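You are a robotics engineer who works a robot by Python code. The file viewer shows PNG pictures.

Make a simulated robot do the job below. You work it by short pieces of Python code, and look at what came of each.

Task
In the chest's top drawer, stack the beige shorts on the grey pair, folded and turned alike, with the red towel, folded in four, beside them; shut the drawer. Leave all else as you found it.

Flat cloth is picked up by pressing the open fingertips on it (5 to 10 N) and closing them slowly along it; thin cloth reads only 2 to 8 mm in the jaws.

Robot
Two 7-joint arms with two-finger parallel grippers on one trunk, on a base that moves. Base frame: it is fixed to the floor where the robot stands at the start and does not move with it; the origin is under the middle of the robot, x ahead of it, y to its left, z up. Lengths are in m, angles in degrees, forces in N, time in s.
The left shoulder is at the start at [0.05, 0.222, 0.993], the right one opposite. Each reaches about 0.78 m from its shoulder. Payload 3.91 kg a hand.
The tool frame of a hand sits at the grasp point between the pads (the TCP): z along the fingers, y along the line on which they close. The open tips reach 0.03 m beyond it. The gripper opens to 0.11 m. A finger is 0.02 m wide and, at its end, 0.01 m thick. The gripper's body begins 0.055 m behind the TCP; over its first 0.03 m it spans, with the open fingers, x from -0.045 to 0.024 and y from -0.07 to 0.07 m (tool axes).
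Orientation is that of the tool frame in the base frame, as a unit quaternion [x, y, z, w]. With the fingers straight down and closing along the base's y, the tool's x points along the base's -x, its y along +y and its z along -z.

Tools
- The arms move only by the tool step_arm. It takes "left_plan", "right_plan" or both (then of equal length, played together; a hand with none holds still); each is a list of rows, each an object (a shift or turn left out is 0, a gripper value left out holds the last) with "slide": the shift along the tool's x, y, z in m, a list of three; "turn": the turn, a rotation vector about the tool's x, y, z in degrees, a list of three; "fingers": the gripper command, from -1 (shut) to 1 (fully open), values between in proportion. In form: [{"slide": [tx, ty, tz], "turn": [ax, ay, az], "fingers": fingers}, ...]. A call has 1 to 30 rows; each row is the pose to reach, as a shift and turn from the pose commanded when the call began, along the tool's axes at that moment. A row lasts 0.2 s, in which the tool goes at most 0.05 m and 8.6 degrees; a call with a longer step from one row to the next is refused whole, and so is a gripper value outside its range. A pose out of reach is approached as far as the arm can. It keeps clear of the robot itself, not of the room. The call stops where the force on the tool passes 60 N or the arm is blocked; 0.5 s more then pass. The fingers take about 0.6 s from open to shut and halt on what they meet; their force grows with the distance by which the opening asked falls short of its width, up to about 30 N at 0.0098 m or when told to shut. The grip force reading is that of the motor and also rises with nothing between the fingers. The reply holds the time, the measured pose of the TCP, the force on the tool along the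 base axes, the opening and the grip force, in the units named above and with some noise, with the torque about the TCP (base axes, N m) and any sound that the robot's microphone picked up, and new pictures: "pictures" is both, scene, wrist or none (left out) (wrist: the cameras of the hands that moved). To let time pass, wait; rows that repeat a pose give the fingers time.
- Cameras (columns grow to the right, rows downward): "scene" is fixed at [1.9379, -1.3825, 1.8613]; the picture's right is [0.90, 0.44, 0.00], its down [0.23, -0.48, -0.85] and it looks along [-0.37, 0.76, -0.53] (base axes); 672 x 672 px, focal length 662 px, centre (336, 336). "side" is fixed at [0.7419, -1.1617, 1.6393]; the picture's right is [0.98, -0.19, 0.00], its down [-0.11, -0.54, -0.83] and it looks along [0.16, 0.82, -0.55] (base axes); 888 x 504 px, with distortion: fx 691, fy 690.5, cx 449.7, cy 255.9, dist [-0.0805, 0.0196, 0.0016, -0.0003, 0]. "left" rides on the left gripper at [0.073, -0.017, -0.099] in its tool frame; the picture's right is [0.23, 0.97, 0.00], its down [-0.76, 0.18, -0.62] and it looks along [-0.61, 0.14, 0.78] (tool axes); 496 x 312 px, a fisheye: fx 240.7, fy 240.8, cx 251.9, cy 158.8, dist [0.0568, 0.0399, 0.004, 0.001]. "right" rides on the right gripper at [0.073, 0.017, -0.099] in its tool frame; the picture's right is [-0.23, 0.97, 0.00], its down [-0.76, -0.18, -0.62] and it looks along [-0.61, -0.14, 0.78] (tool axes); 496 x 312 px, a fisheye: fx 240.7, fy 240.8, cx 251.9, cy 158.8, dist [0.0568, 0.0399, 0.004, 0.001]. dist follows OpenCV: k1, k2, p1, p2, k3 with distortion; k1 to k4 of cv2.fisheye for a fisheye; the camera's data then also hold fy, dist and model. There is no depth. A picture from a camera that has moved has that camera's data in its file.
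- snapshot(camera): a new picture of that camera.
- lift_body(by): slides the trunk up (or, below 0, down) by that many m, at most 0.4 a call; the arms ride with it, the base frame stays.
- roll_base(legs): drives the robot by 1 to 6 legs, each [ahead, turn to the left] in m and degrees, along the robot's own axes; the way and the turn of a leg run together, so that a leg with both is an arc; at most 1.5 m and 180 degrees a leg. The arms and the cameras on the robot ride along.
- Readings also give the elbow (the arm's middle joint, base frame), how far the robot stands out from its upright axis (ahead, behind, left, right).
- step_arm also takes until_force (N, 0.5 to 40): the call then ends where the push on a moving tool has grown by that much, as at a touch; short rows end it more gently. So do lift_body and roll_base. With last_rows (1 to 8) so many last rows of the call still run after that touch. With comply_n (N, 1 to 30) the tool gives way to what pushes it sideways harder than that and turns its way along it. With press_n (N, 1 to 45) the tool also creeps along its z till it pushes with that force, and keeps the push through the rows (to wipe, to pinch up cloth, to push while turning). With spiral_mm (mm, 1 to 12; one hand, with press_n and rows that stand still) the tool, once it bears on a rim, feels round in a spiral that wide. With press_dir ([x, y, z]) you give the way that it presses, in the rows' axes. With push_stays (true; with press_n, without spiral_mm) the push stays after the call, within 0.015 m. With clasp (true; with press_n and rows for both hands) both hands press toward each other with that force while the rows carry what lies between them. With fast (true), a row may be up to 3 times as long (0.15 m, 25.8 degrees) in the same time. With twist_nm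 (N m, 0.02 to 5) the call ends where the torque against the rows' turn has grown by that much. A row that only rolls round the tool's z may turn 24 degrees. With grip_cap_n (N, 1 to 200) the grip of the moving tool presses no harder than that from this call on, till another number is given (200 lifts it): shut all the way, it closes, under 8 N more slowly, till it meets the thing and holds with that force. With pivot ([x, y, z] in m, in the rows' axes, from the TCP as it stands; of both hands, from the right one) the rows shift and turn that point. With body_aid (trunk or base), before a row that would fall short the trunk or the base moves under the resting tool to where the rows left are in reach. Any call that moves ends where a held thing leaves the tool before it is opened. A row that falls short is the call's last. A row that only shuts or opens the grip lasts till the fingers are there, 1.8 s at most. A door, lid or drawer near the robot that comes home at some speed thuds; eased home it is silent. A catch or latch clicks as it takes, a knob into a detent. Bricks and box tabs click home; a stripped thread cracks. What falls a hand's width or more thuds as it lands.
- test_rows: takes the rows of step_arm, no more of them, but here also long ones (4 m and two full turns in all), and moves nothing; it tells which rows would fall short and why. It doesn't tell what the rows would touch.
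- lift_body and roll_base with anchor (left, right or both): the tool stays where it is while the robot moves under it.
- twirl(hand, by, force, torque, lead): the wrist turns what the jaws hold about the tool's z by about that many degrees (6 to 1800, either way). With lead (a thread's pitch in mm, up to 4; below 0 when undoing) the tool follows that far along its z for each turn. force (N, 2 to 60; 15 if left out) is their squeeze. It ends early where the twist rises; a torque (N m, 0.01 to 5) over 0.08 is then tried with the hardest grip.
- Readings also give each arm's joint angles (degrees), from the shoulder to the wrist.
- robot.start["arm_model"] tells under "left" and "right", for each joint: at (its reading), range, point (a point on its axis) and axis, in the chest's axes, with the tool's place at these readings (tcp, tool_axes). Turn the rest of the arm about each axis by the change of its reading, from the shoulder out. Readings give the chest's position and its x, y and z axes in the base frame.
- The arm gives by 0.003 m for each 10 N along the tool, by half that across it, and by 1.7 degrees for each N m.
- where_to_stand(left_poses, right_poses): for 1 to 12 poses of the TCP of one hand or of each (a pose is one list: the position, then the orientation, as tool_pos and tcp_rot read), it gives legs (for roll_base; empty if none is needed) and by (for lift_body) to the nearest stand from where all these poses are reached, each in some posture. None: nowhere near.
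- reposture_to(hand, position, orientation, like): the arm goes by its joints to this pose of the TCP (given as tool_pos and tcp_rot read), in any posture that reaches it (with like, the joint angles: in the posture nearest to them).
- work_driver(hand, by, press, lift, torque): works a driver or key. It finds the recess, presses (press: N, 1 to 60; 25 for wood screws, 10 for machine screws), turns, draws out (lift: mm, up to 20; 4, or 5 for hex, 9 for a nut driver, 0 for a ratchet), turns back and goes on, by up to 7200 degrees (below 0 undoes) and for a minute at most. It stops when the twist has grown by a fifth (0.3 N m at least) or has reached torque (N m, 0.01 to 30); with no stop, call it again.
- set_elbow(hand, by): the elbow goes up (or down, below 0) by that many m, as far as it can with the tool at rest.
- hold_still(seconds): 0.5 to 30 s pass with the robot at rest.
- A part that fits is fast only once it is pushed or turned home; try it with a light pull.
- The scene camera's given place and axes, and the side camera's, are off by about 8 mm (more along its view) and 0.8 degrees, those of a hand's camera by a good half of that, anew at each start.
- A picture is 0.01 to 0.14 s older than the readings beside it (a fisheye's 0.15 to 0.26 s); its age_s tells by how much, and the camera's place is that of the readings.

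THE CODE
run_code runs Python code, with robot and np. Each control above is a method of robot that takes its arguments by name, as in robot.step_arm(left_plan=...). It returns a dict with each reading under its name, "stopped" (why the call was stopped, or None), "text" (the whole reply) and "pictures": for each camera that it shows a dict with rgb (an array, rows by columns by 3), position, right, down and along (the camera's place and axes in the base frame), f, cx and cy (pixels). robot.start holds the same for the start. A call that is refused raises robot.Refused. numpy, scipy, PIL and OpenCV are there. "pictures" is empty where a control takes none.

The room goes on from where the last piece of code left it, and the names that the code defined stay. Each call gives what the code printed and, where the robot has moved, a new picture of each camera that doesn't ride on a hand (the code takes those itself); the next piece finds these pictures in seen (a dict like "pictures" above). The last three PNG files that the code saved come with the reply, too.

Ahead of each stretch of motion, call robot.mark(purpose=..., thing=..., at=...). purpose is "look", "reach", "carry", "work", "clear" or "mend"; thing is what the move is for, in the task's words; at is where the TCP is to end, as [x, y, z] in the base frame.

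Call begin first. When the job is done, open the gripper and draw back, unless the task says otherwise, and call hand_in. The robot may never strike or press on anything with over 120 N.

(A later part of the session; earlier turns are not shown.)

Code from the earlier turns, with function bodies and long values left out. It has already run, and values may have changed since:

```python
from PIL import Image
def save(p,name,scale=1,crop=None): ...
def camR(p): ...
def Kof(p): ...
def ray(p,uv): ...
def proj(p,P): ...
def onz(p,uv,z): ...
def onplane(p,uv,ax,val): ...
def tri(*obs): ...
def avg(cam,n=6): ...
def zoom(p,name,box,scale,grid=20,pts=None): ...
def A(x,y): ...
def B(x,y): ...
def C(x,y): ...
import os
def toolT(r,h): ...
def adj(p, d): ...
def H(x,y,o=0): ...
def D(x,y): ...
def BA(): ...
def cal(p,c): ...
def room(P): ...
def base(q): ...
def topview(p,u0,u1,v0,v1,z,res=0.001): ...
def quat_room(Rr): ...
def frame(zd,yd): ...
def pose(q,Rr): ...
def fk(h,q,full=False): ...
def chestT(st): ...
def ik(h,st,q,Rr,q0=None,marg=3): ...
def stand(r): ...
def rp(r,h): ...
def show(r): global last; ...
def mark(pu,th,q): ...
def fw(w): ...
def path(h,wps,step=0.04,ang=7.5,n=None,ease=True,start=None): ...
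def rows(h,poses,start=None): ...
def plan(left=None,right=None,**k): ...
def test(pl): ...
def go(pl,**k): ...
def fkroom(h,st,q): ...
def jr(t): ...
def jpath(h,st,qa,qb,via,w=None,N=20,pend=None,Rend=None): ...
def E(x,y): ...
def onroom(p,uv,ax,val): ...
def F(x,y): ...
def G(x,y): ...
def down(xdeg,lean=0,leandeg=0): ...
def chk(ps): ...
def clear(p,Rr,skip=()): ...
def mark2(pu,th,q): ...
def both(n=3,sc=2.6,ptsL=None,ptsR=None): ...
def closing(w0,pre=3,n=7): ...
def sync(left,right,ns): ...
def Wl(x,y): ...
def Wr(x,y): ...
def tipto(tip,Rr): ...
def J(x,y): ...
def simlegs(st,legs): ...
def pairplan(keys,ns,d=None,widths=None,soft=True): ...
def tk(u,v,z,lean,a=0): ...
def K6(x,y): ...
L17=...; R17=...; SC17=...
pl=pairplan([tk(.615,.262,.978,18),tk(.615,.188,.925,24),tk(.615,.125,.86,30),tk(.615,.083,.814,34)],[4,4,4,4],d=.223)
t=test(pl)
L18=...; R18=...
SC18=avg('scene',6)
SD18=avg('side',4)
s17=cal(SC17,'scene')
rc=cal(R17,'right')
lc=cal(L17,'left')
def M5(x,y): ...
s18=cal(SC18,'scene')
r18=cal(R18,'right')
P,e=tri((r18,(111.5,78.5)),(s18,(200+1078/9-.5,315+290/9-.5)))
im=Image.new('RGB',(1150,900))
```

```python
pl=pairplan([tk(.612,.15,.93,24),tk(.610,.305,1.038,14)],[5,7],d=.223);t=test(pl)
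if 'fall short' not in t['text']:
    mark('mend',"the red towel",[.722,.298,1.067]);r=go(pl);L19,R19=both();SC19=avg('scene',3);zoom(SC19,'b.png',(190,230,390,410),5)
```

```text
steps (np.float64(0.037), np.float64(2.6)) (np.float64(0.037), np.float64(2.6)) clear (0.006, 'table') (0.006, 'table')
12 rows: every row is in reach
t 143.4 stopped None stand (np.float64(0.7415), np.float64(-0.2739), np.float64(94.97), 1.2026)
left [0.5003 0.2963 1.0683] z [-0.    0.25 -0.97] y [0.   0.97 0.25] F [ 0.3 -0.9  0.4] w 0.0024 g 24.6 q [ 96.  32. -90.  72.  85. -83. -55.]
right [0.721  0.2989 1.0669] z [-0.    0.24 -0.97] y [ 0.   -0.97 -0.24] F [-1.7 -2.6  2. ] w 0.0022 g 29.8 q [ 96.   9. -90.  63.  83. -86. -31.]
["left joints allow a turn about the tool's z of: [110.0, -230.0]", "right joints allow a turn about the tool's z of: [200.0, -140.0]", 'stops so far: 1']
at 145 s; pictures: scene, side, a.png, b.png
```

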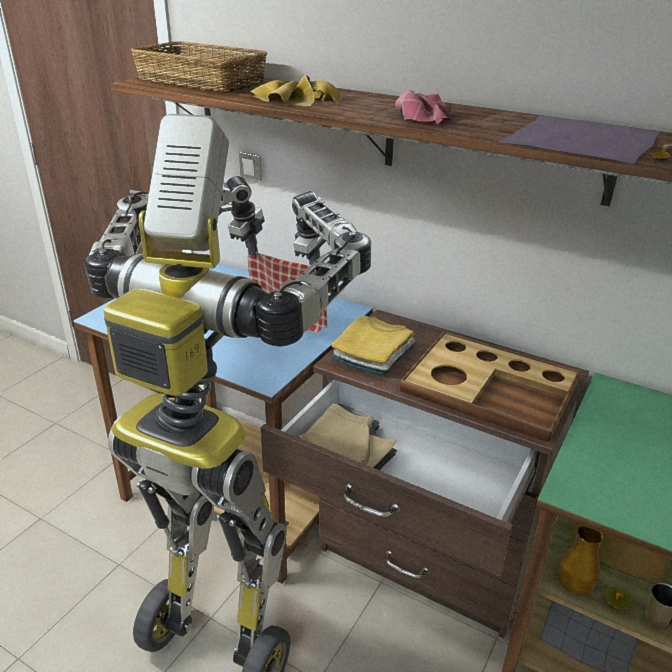

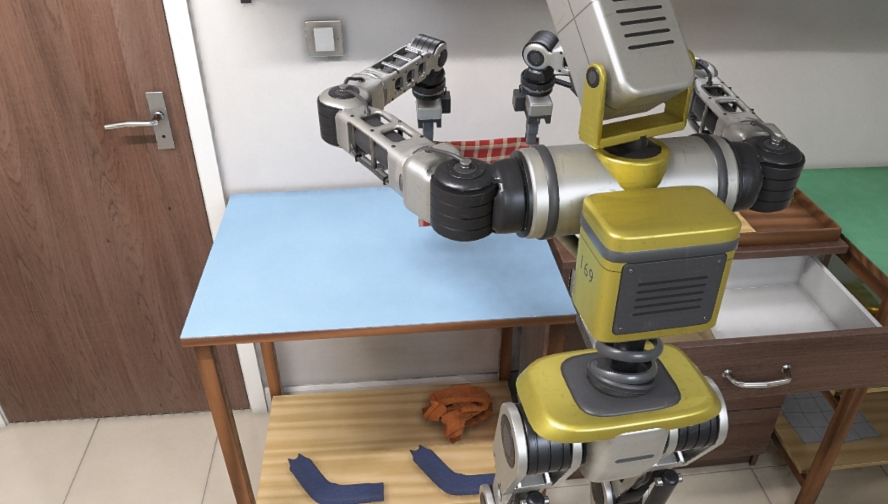

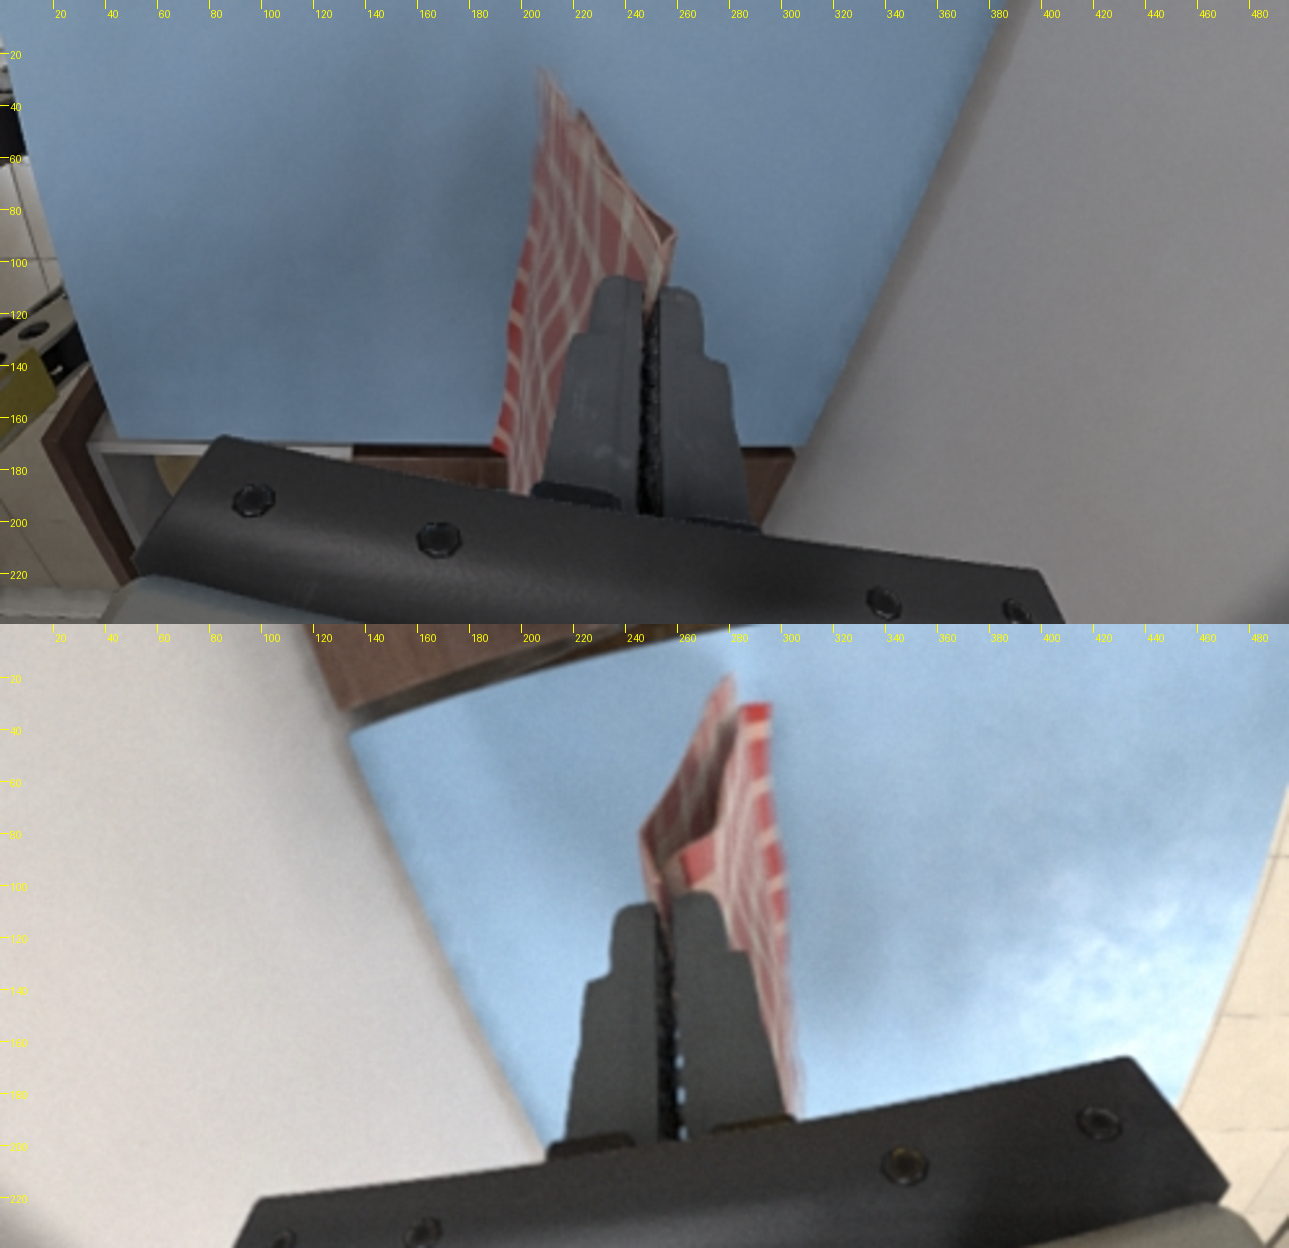

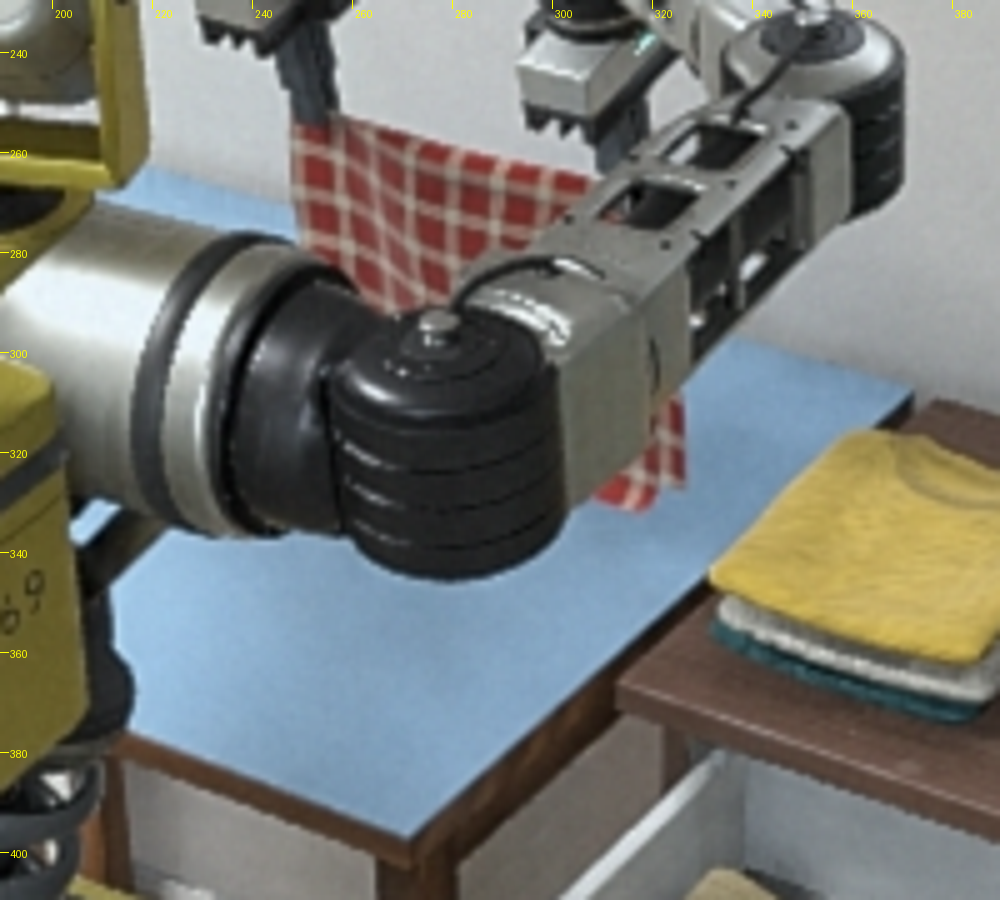

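```python
pl=pairplan([tk(.612,.02,1.03,-8)],[12],d=.223);t=test(pl)
if 'fall short' not in t['text']:
    mark('mend',"the red towel",[.723,.024,1.06]);r=go(pl);L19,R19=both()
    pl=pairplan([tk(.612,.068,.988,-10),tk(.612,.11,.967,-10),tk(.612,.175,.912,-8),tk(.612,.228,.857,-5),tk(.612,.262,.812,-3)],[4,3,4,4,4],d=.223);t=test(pl)
```

```text
steps (np.float64(0.034), np.float64(2.8)) (np.float64(0.034), np.float64(2.8)) clear (0.227, 'table') (0.187, 'shirts')
12 rows: every row is in reach
t 148.1 stopped None stand (np.float64(0.7415), np.float64(-0.2738), np.float64(94.97), 1.2018)
left [0.4986 0.024  1.0601] z [ 0.   -0.14 -0.99] y [ 0.01  0.99 -0.14] F [ 1.2  1.1 -0.9] w 0.0024 g 24.1 q [ 98.  60. -89. 126. 105. -98. -28.]
right [0.7229 0.0241 1.0606] z [ 0.   -0.15 -0.99] y [-0.   -0.99  0.15] F [-3.8 -0.4  2. ] w 0.0022 g 30.0 q [ 93.  18. -84. 114. 104. -94.  11.]
["left joints allow a turn about the tool's z of: [140.0, -200.0]", "right joints allow a turn about the tool's z of: [200.0, -180.0]", 'stops so far: 1']
steps (np.float64(0.022), np.float64(0.8)) (np.float64(0.022), np.float64(0.8)) clear (0.012, 'table') (0.012, 'table')
19 rows: every row is in reach
at 150 s; pictures: scene, side, a.png
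```

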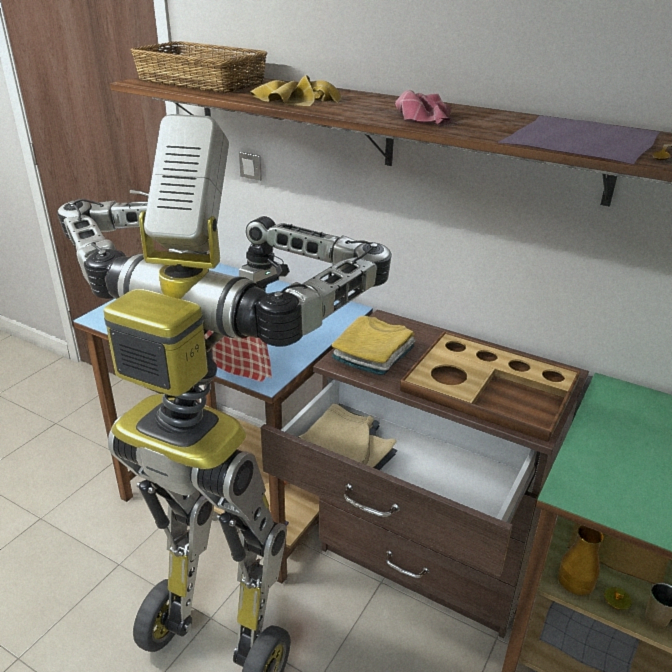

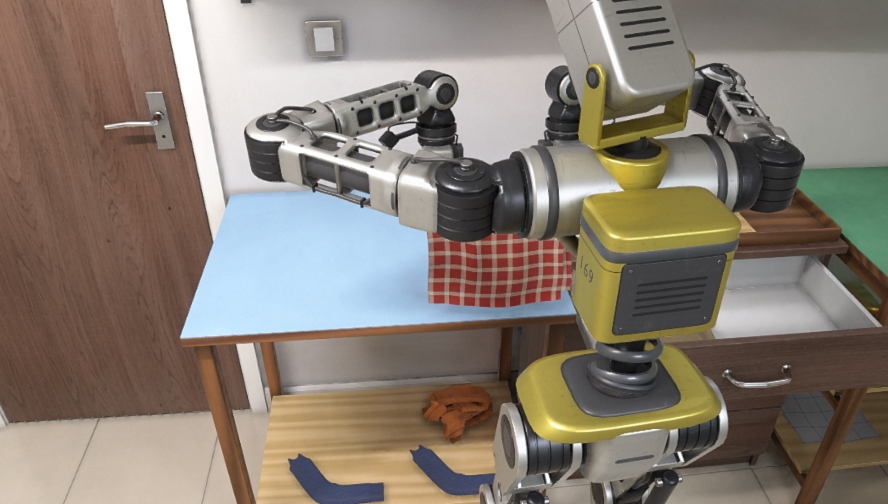

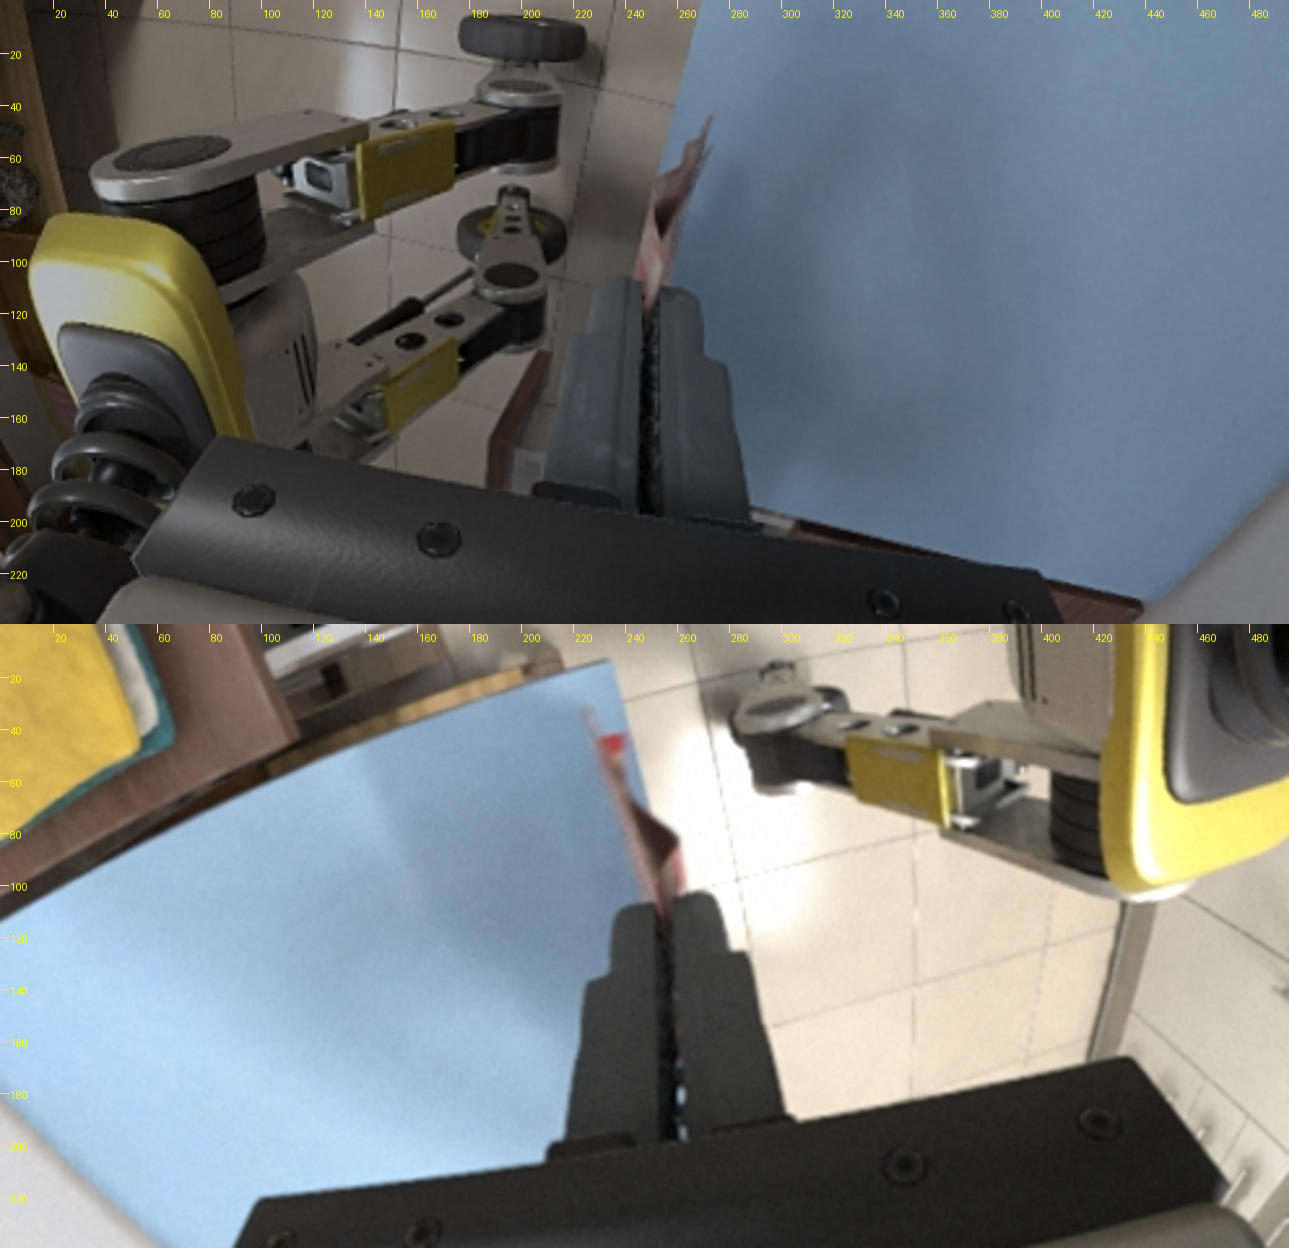

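```python
mark('mend',"the red towel",[.723,.264,.842]);r=go(pl);L20,R20=both()
lc=cal(L20,'left');rc=cal(R20,'right')
im=Image.new('RGB',(1000,875));im.paste(topview(lc,.44,.64,0,.35,.801,.0004),(0,0));im.paste(topview(rc,.6,.8,0,.35,.801,.0004),(500,0));im.save('c.png')
SD20=avg('side',3);zoom(SD20,'b.png',(410,225,590,320),7,grid=10)
```

```text
t 154.2 stopped None stand (np.float64(0.7415), np.float64(-0.2738), np.float64(94.97), 1.203)
left [0.5008 0.2634 0.8415] z [-0.   -0.06 -1.  ] y [ 0.    1.   -0.06] F [0.1 0.1 0.3] w 0.0024 g 25.3 q [ 74.  21. -96.  50.  88. -74. -65.]
right [0.7237 0.2638 0.8425] z [ 0.   -0.05 -1.  ] y [ 0.   -1.    0.05] F [-1.2  0.5  1.6] w 0.0022 g 30.2 q [ 73.   0. -94.  41.  84. -76. -43.]
["left joints allow a turn about the tool's z of: [100.0, -230.0]", "right joints allow a turn about the tool's z of: [210.0, -130.0]", 'stops so far: 1']
at 154 s; pictures: scene, side, a.png, c.png, b.png
```

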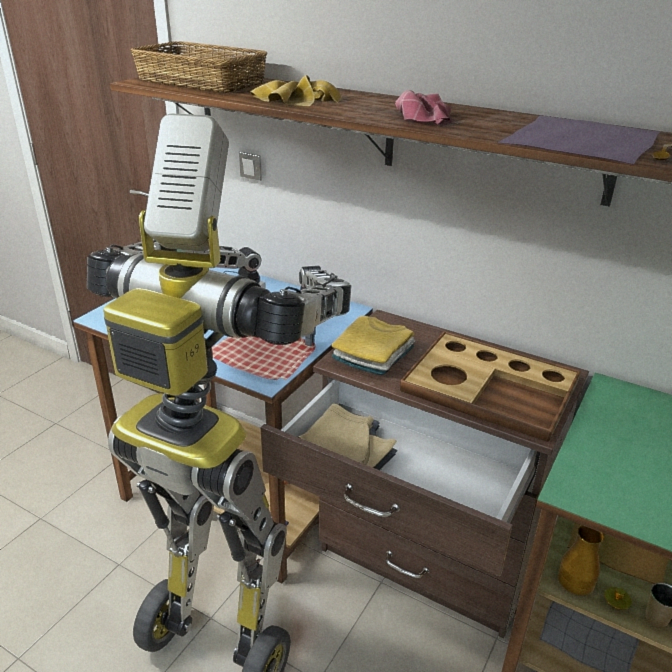

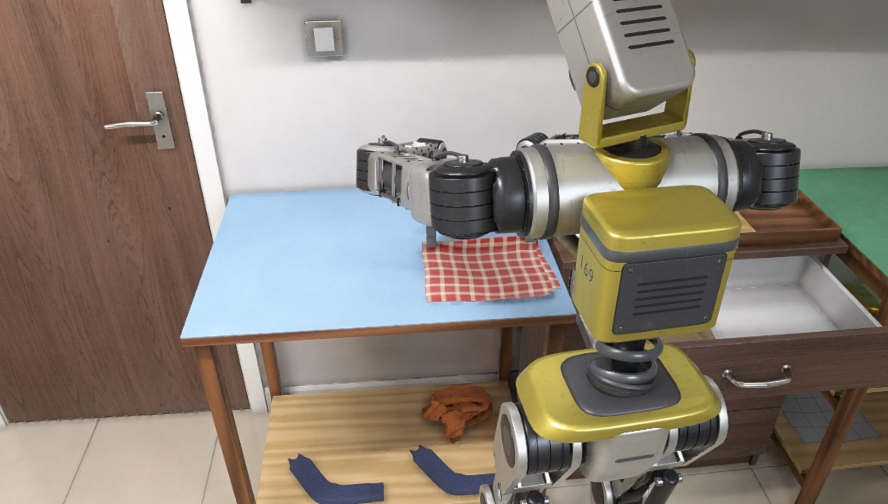

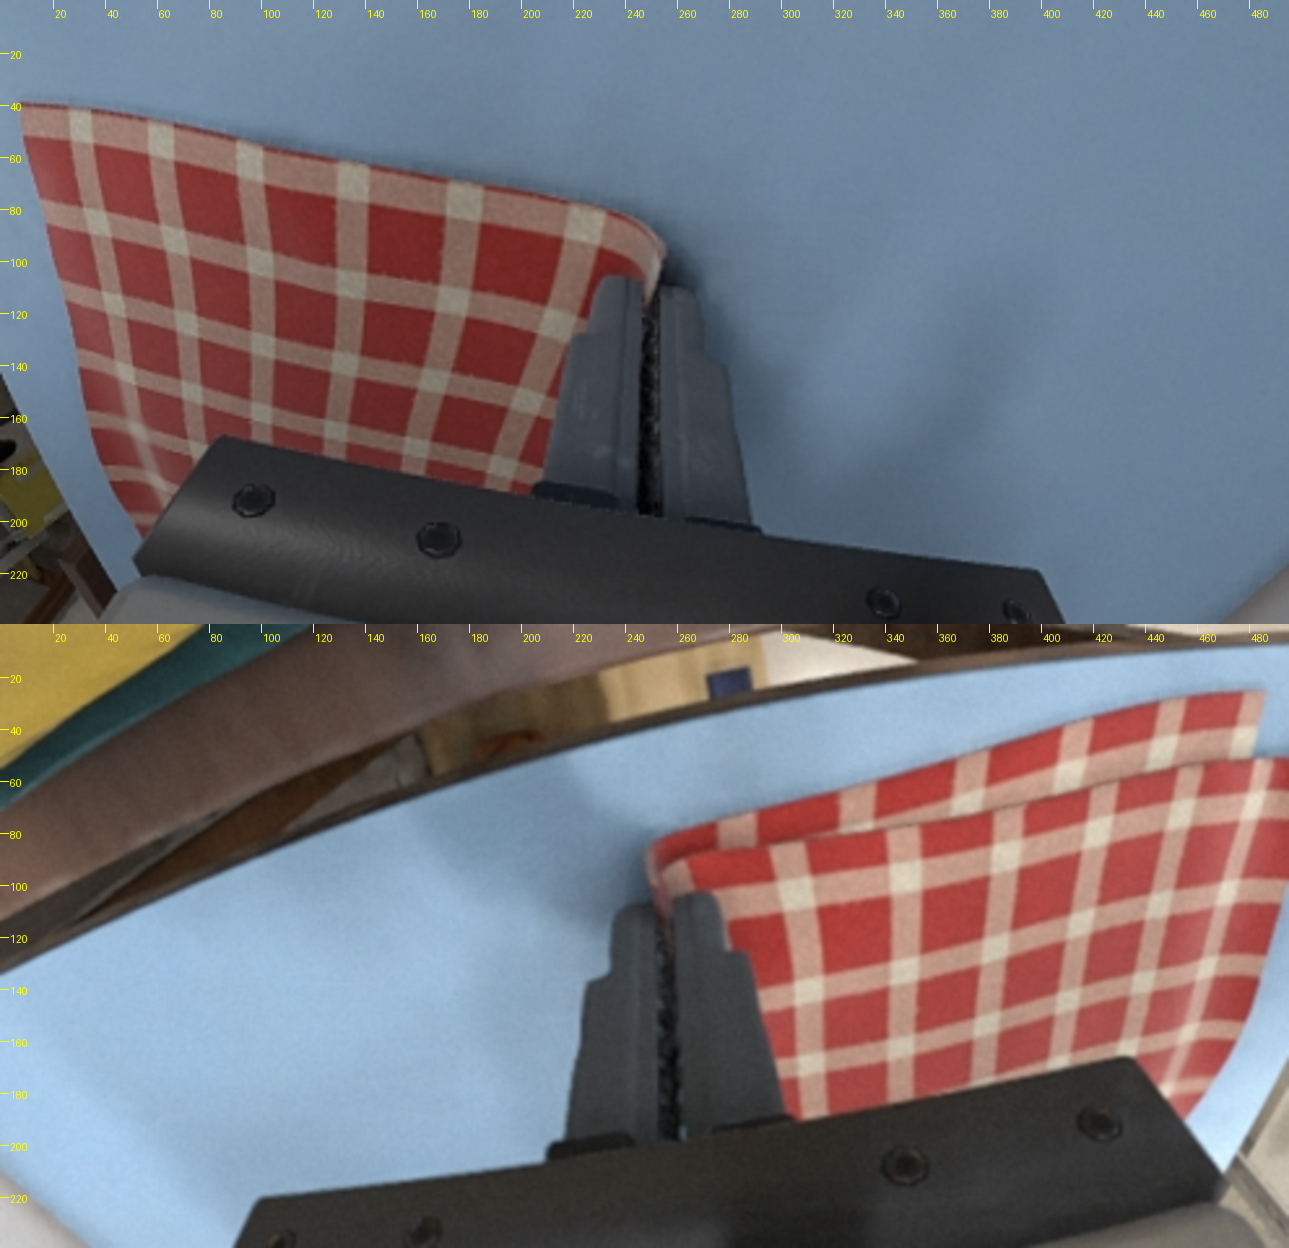

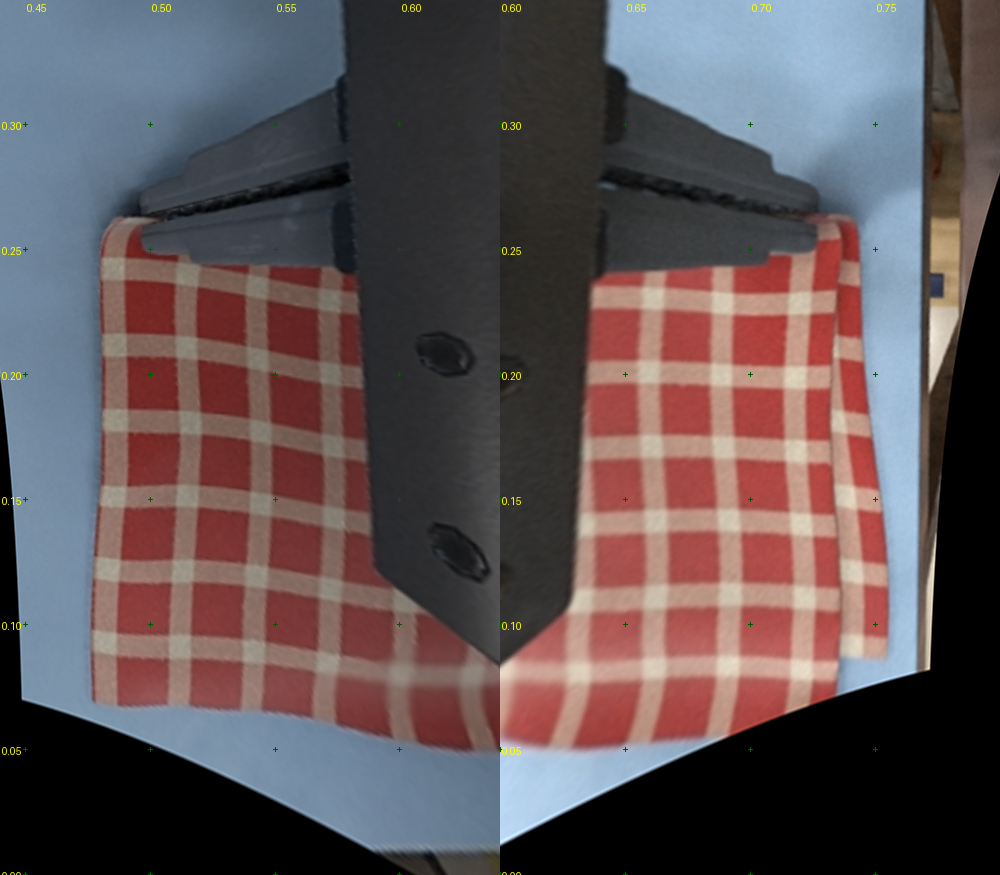

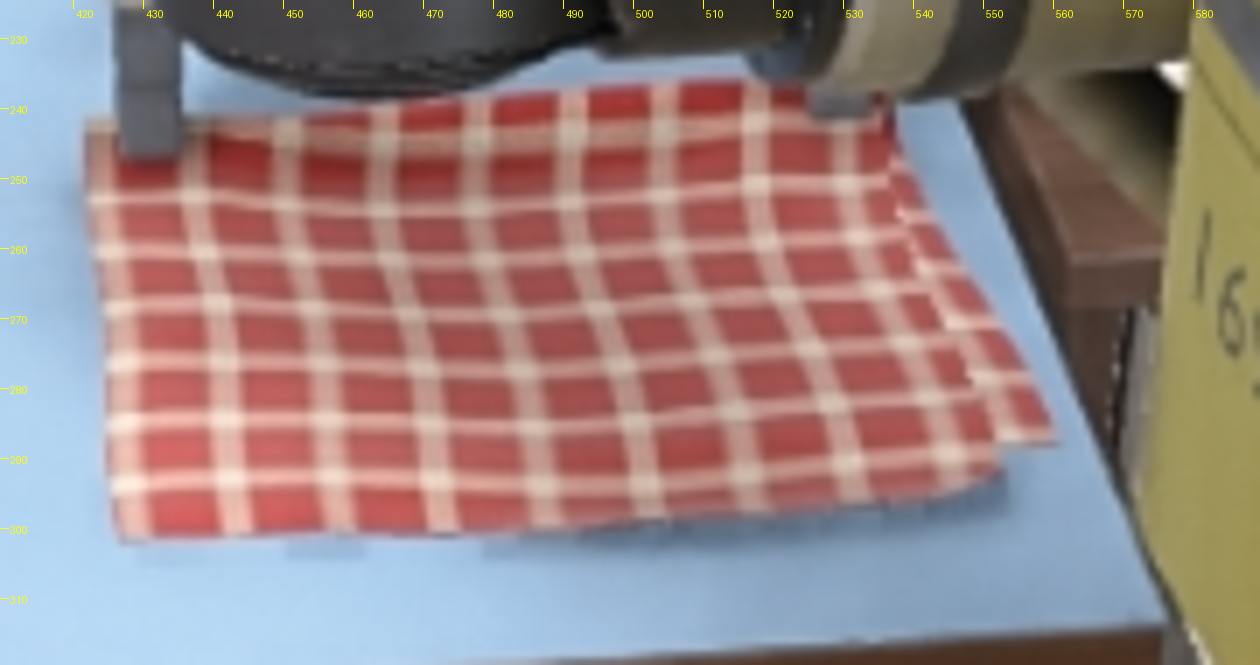

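```python
pl=pairplan([tk(.612,.265,.811,-2),tk(.612,.297,.811,6),tk(.612,.285,.865,4)],[1,3,3],widths=[.024,.024,.04],soft=False);t=test(pl)
if 'fall short' not in t['text']:
    mark('clear',"the red towel",[.723,.283,.895]);r=go(pl);L21,R21=both()
    lc=cal(L21,'left');rc=cal(R21,'right')
    im=Image.new('RGB',(1000,875));im.paste(topview(lc,.44,.64,0,.35,.802,.0004),(0,0));im.paste(topview(rc,.6,.8,0,.35,.802,.0004),(500,0));im.save('c.png')
    SD21=avg('side',4);topview(cal(SD21,'side'),.44,.8,0,.35,.802,.0004).save('b.png')
```

```text
steps (np.float64(0.027), np.float64(3.5)) (np.float64(0.027), np.float64(3.5)) clear (0.009, 'table') (0.009, 'table')
7 rows: every row is in reach
t 156.7 stopped None stand (np.float64(0.7415), np.float64(-0.2738), np.float64(94.97), 1.2031)
left [0.5002 0.2826 0.8951] z [ 0.    0.07 -1.  ] y [-0.    1.    0.07] F [0.6 0.9 0.6] w 0.0404 g 0.1 q [ 80.  26. -96.  59.  86. -73. -60.]
right [0.7228 0.2821 0.8944] z [-0.    0.07 -1.  ] y [-0.   -1.   -0.07] F [-0.3  0.7  1.8] w 0.0404 g 0.0 q [ 79.   4. -96.  51.  82. -76. -36.]
["left joints allow a turn about the tool's z of: [110.0, -230.0]", "right joints allow a turn about the tool's z of: [210.0, -130.0]", 'stops so far: 1']
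at 157 s; pictures: scene, side, a.png, c.png, b.png
```

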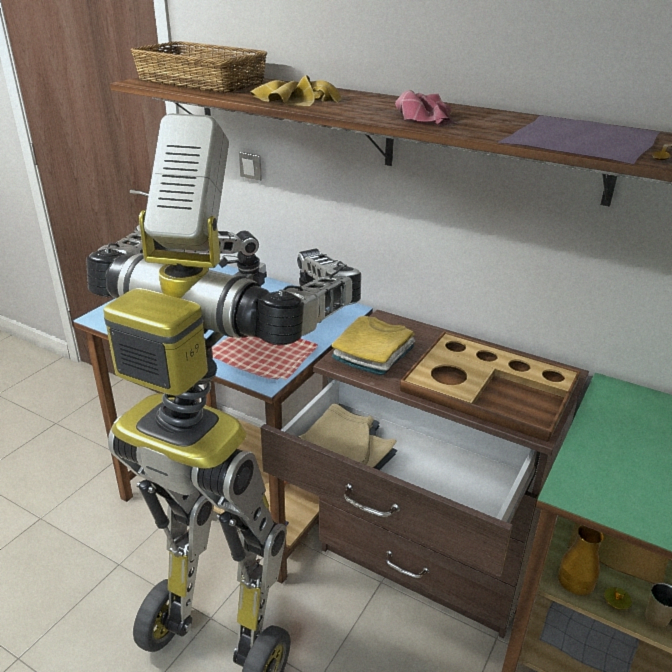

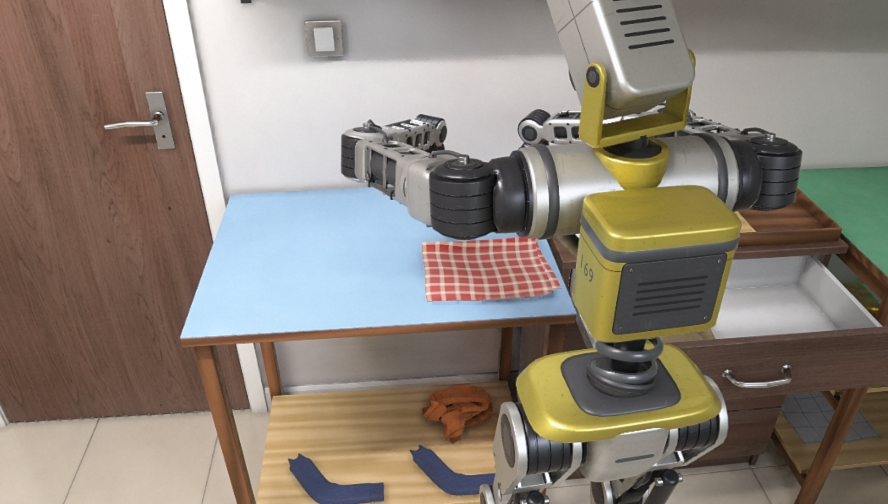

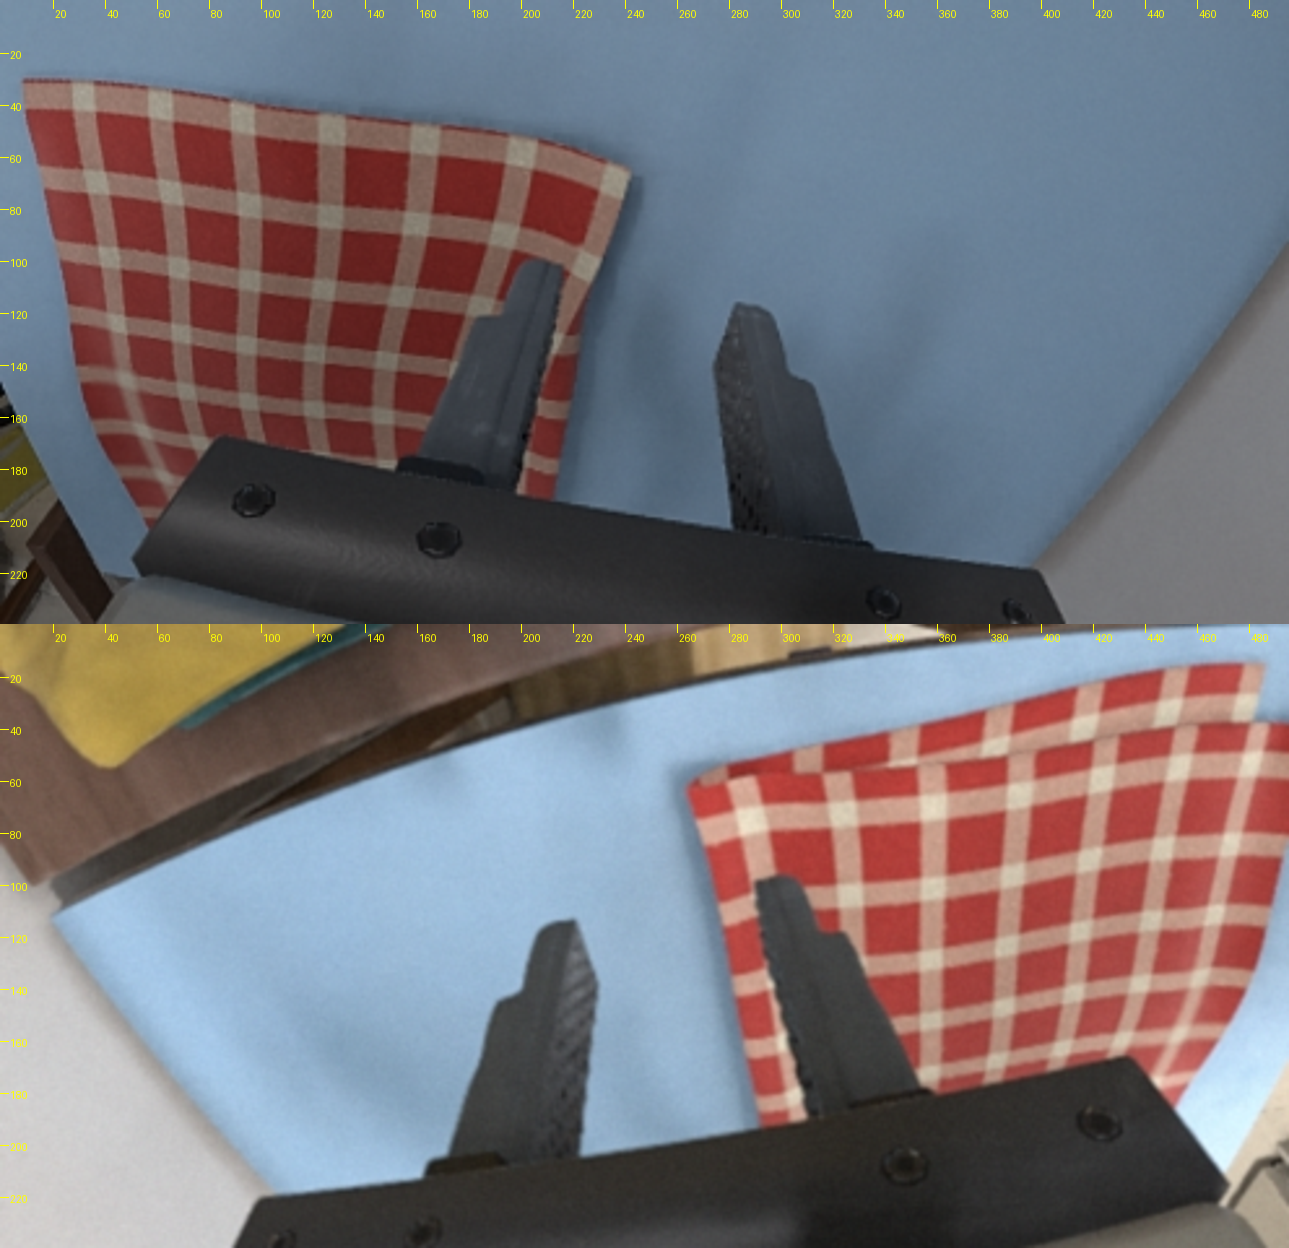

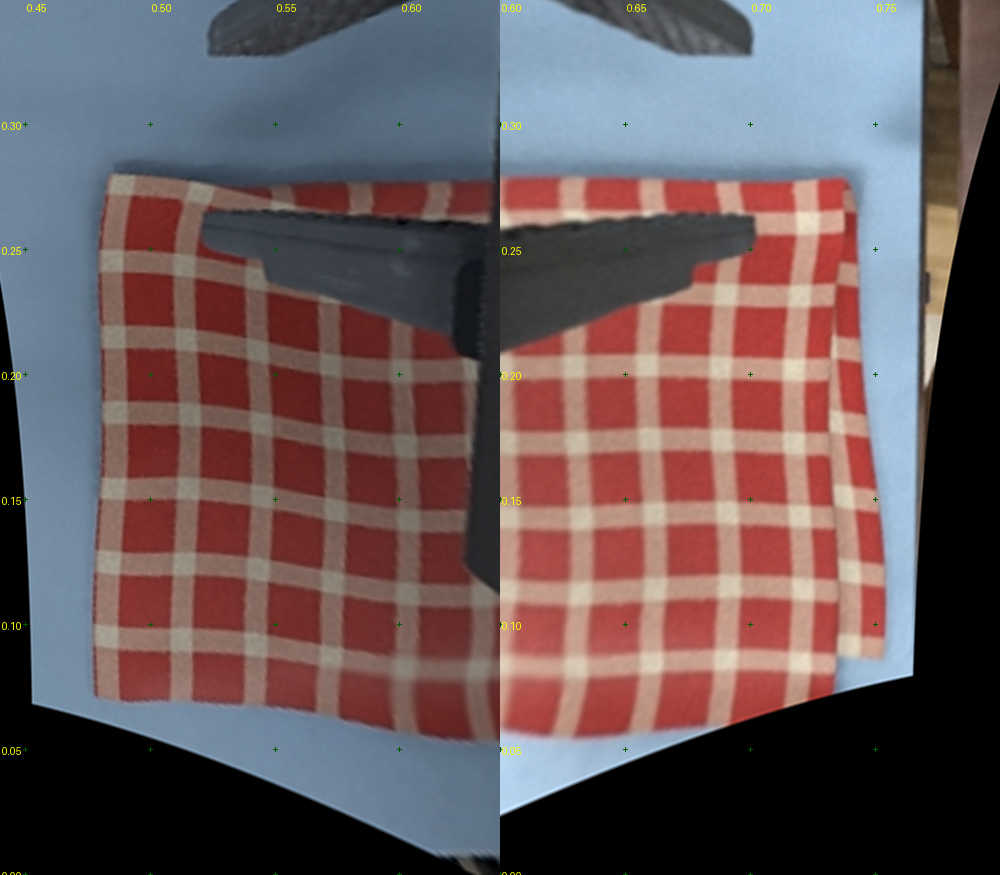

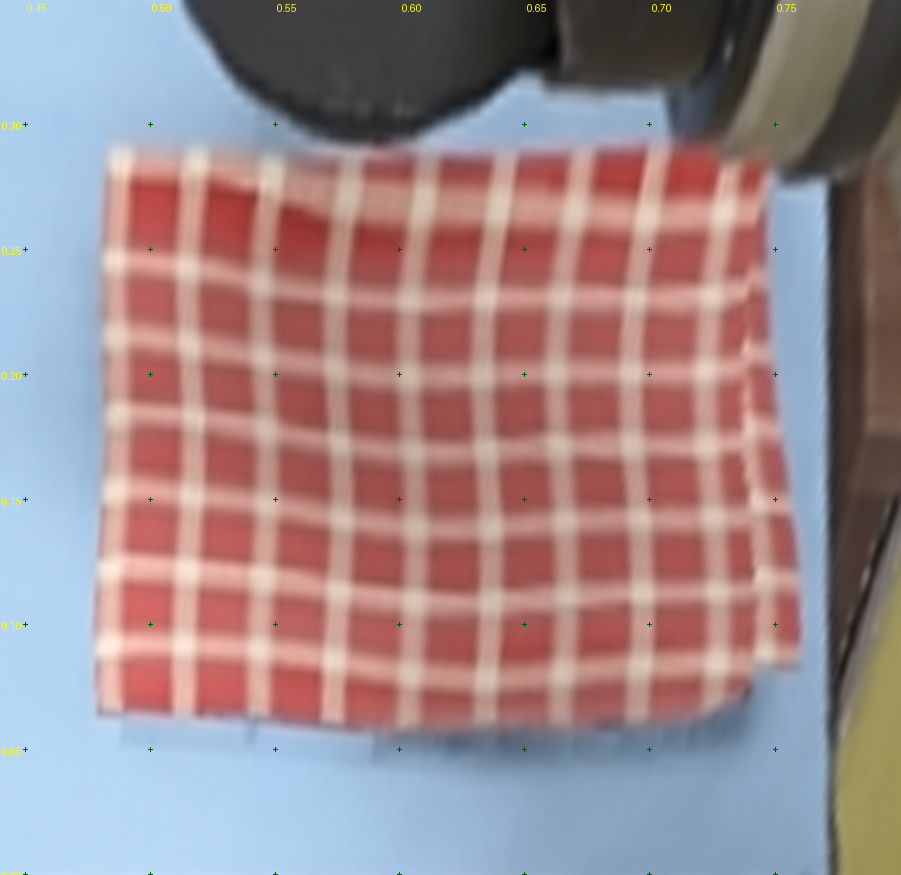

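```python
pl=pairplan([([.6145,.182,.868],-88,0)],[17],d=.14,widths=[.04]);t=test(pl)
if 'fall short' not in t['text']:
    mark('reach',"the red towel",[.617,.112,.868]);r=go(pl);L22,R22=both();print(r['left_ft_torque'],r['right_ft_torque'])
    lc=cal(L22,'left');rc=cal(R22,'right')
    im=Image.new('RGB',(900,750));im.paste(topview(lc,.44,.8,.17,.32,.803,.0004),(0,0));im.paste(topview(rc,.44,.8,.03,.18,.803,.0004),(0,375));im.save('c.png')
```

```text
steps (np.float64(0.013), np.float64(7.8)) (np.float64(0.02), np.float64(7.8)) clear (0.04, 'table') (0.04, 'table')
17 rows: every row is in reach
t 160.5 stopped None stand (np.float64(0.7415), np.float64(-0.2738), np.float64(94.97), 1.2036)
left [0.612  0.2523 0.8672] z [-0.  0. -1.] y [ 1.    0.03 -0.  ] F [ 0.   0.8 -2.2] w 0.0404 g 0.1 q [  77.   14.  -98.   59.   84.  -75. -136.]
right [0.617  0.1127 0.8679] z [ 0.  0. -1.] y [-1.   -0.03 -0.  ] F [-2.1 -0.7  1.2] w 0.0404 g 0.1 q [ 71.  -3. -95.  75.  73. -82.  83.]
["left joints allow a turn about the tool's z of: [30.0, -310.0]", "right joints allow a turn about the tool's z of: [90.0, -250.0]", 'stops so far: 1']
[-0.15, 0.06, 0.09] [0.26, -0.27, -0.14]
at 161 s; pictures: scene, side, a.png, c.png
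```

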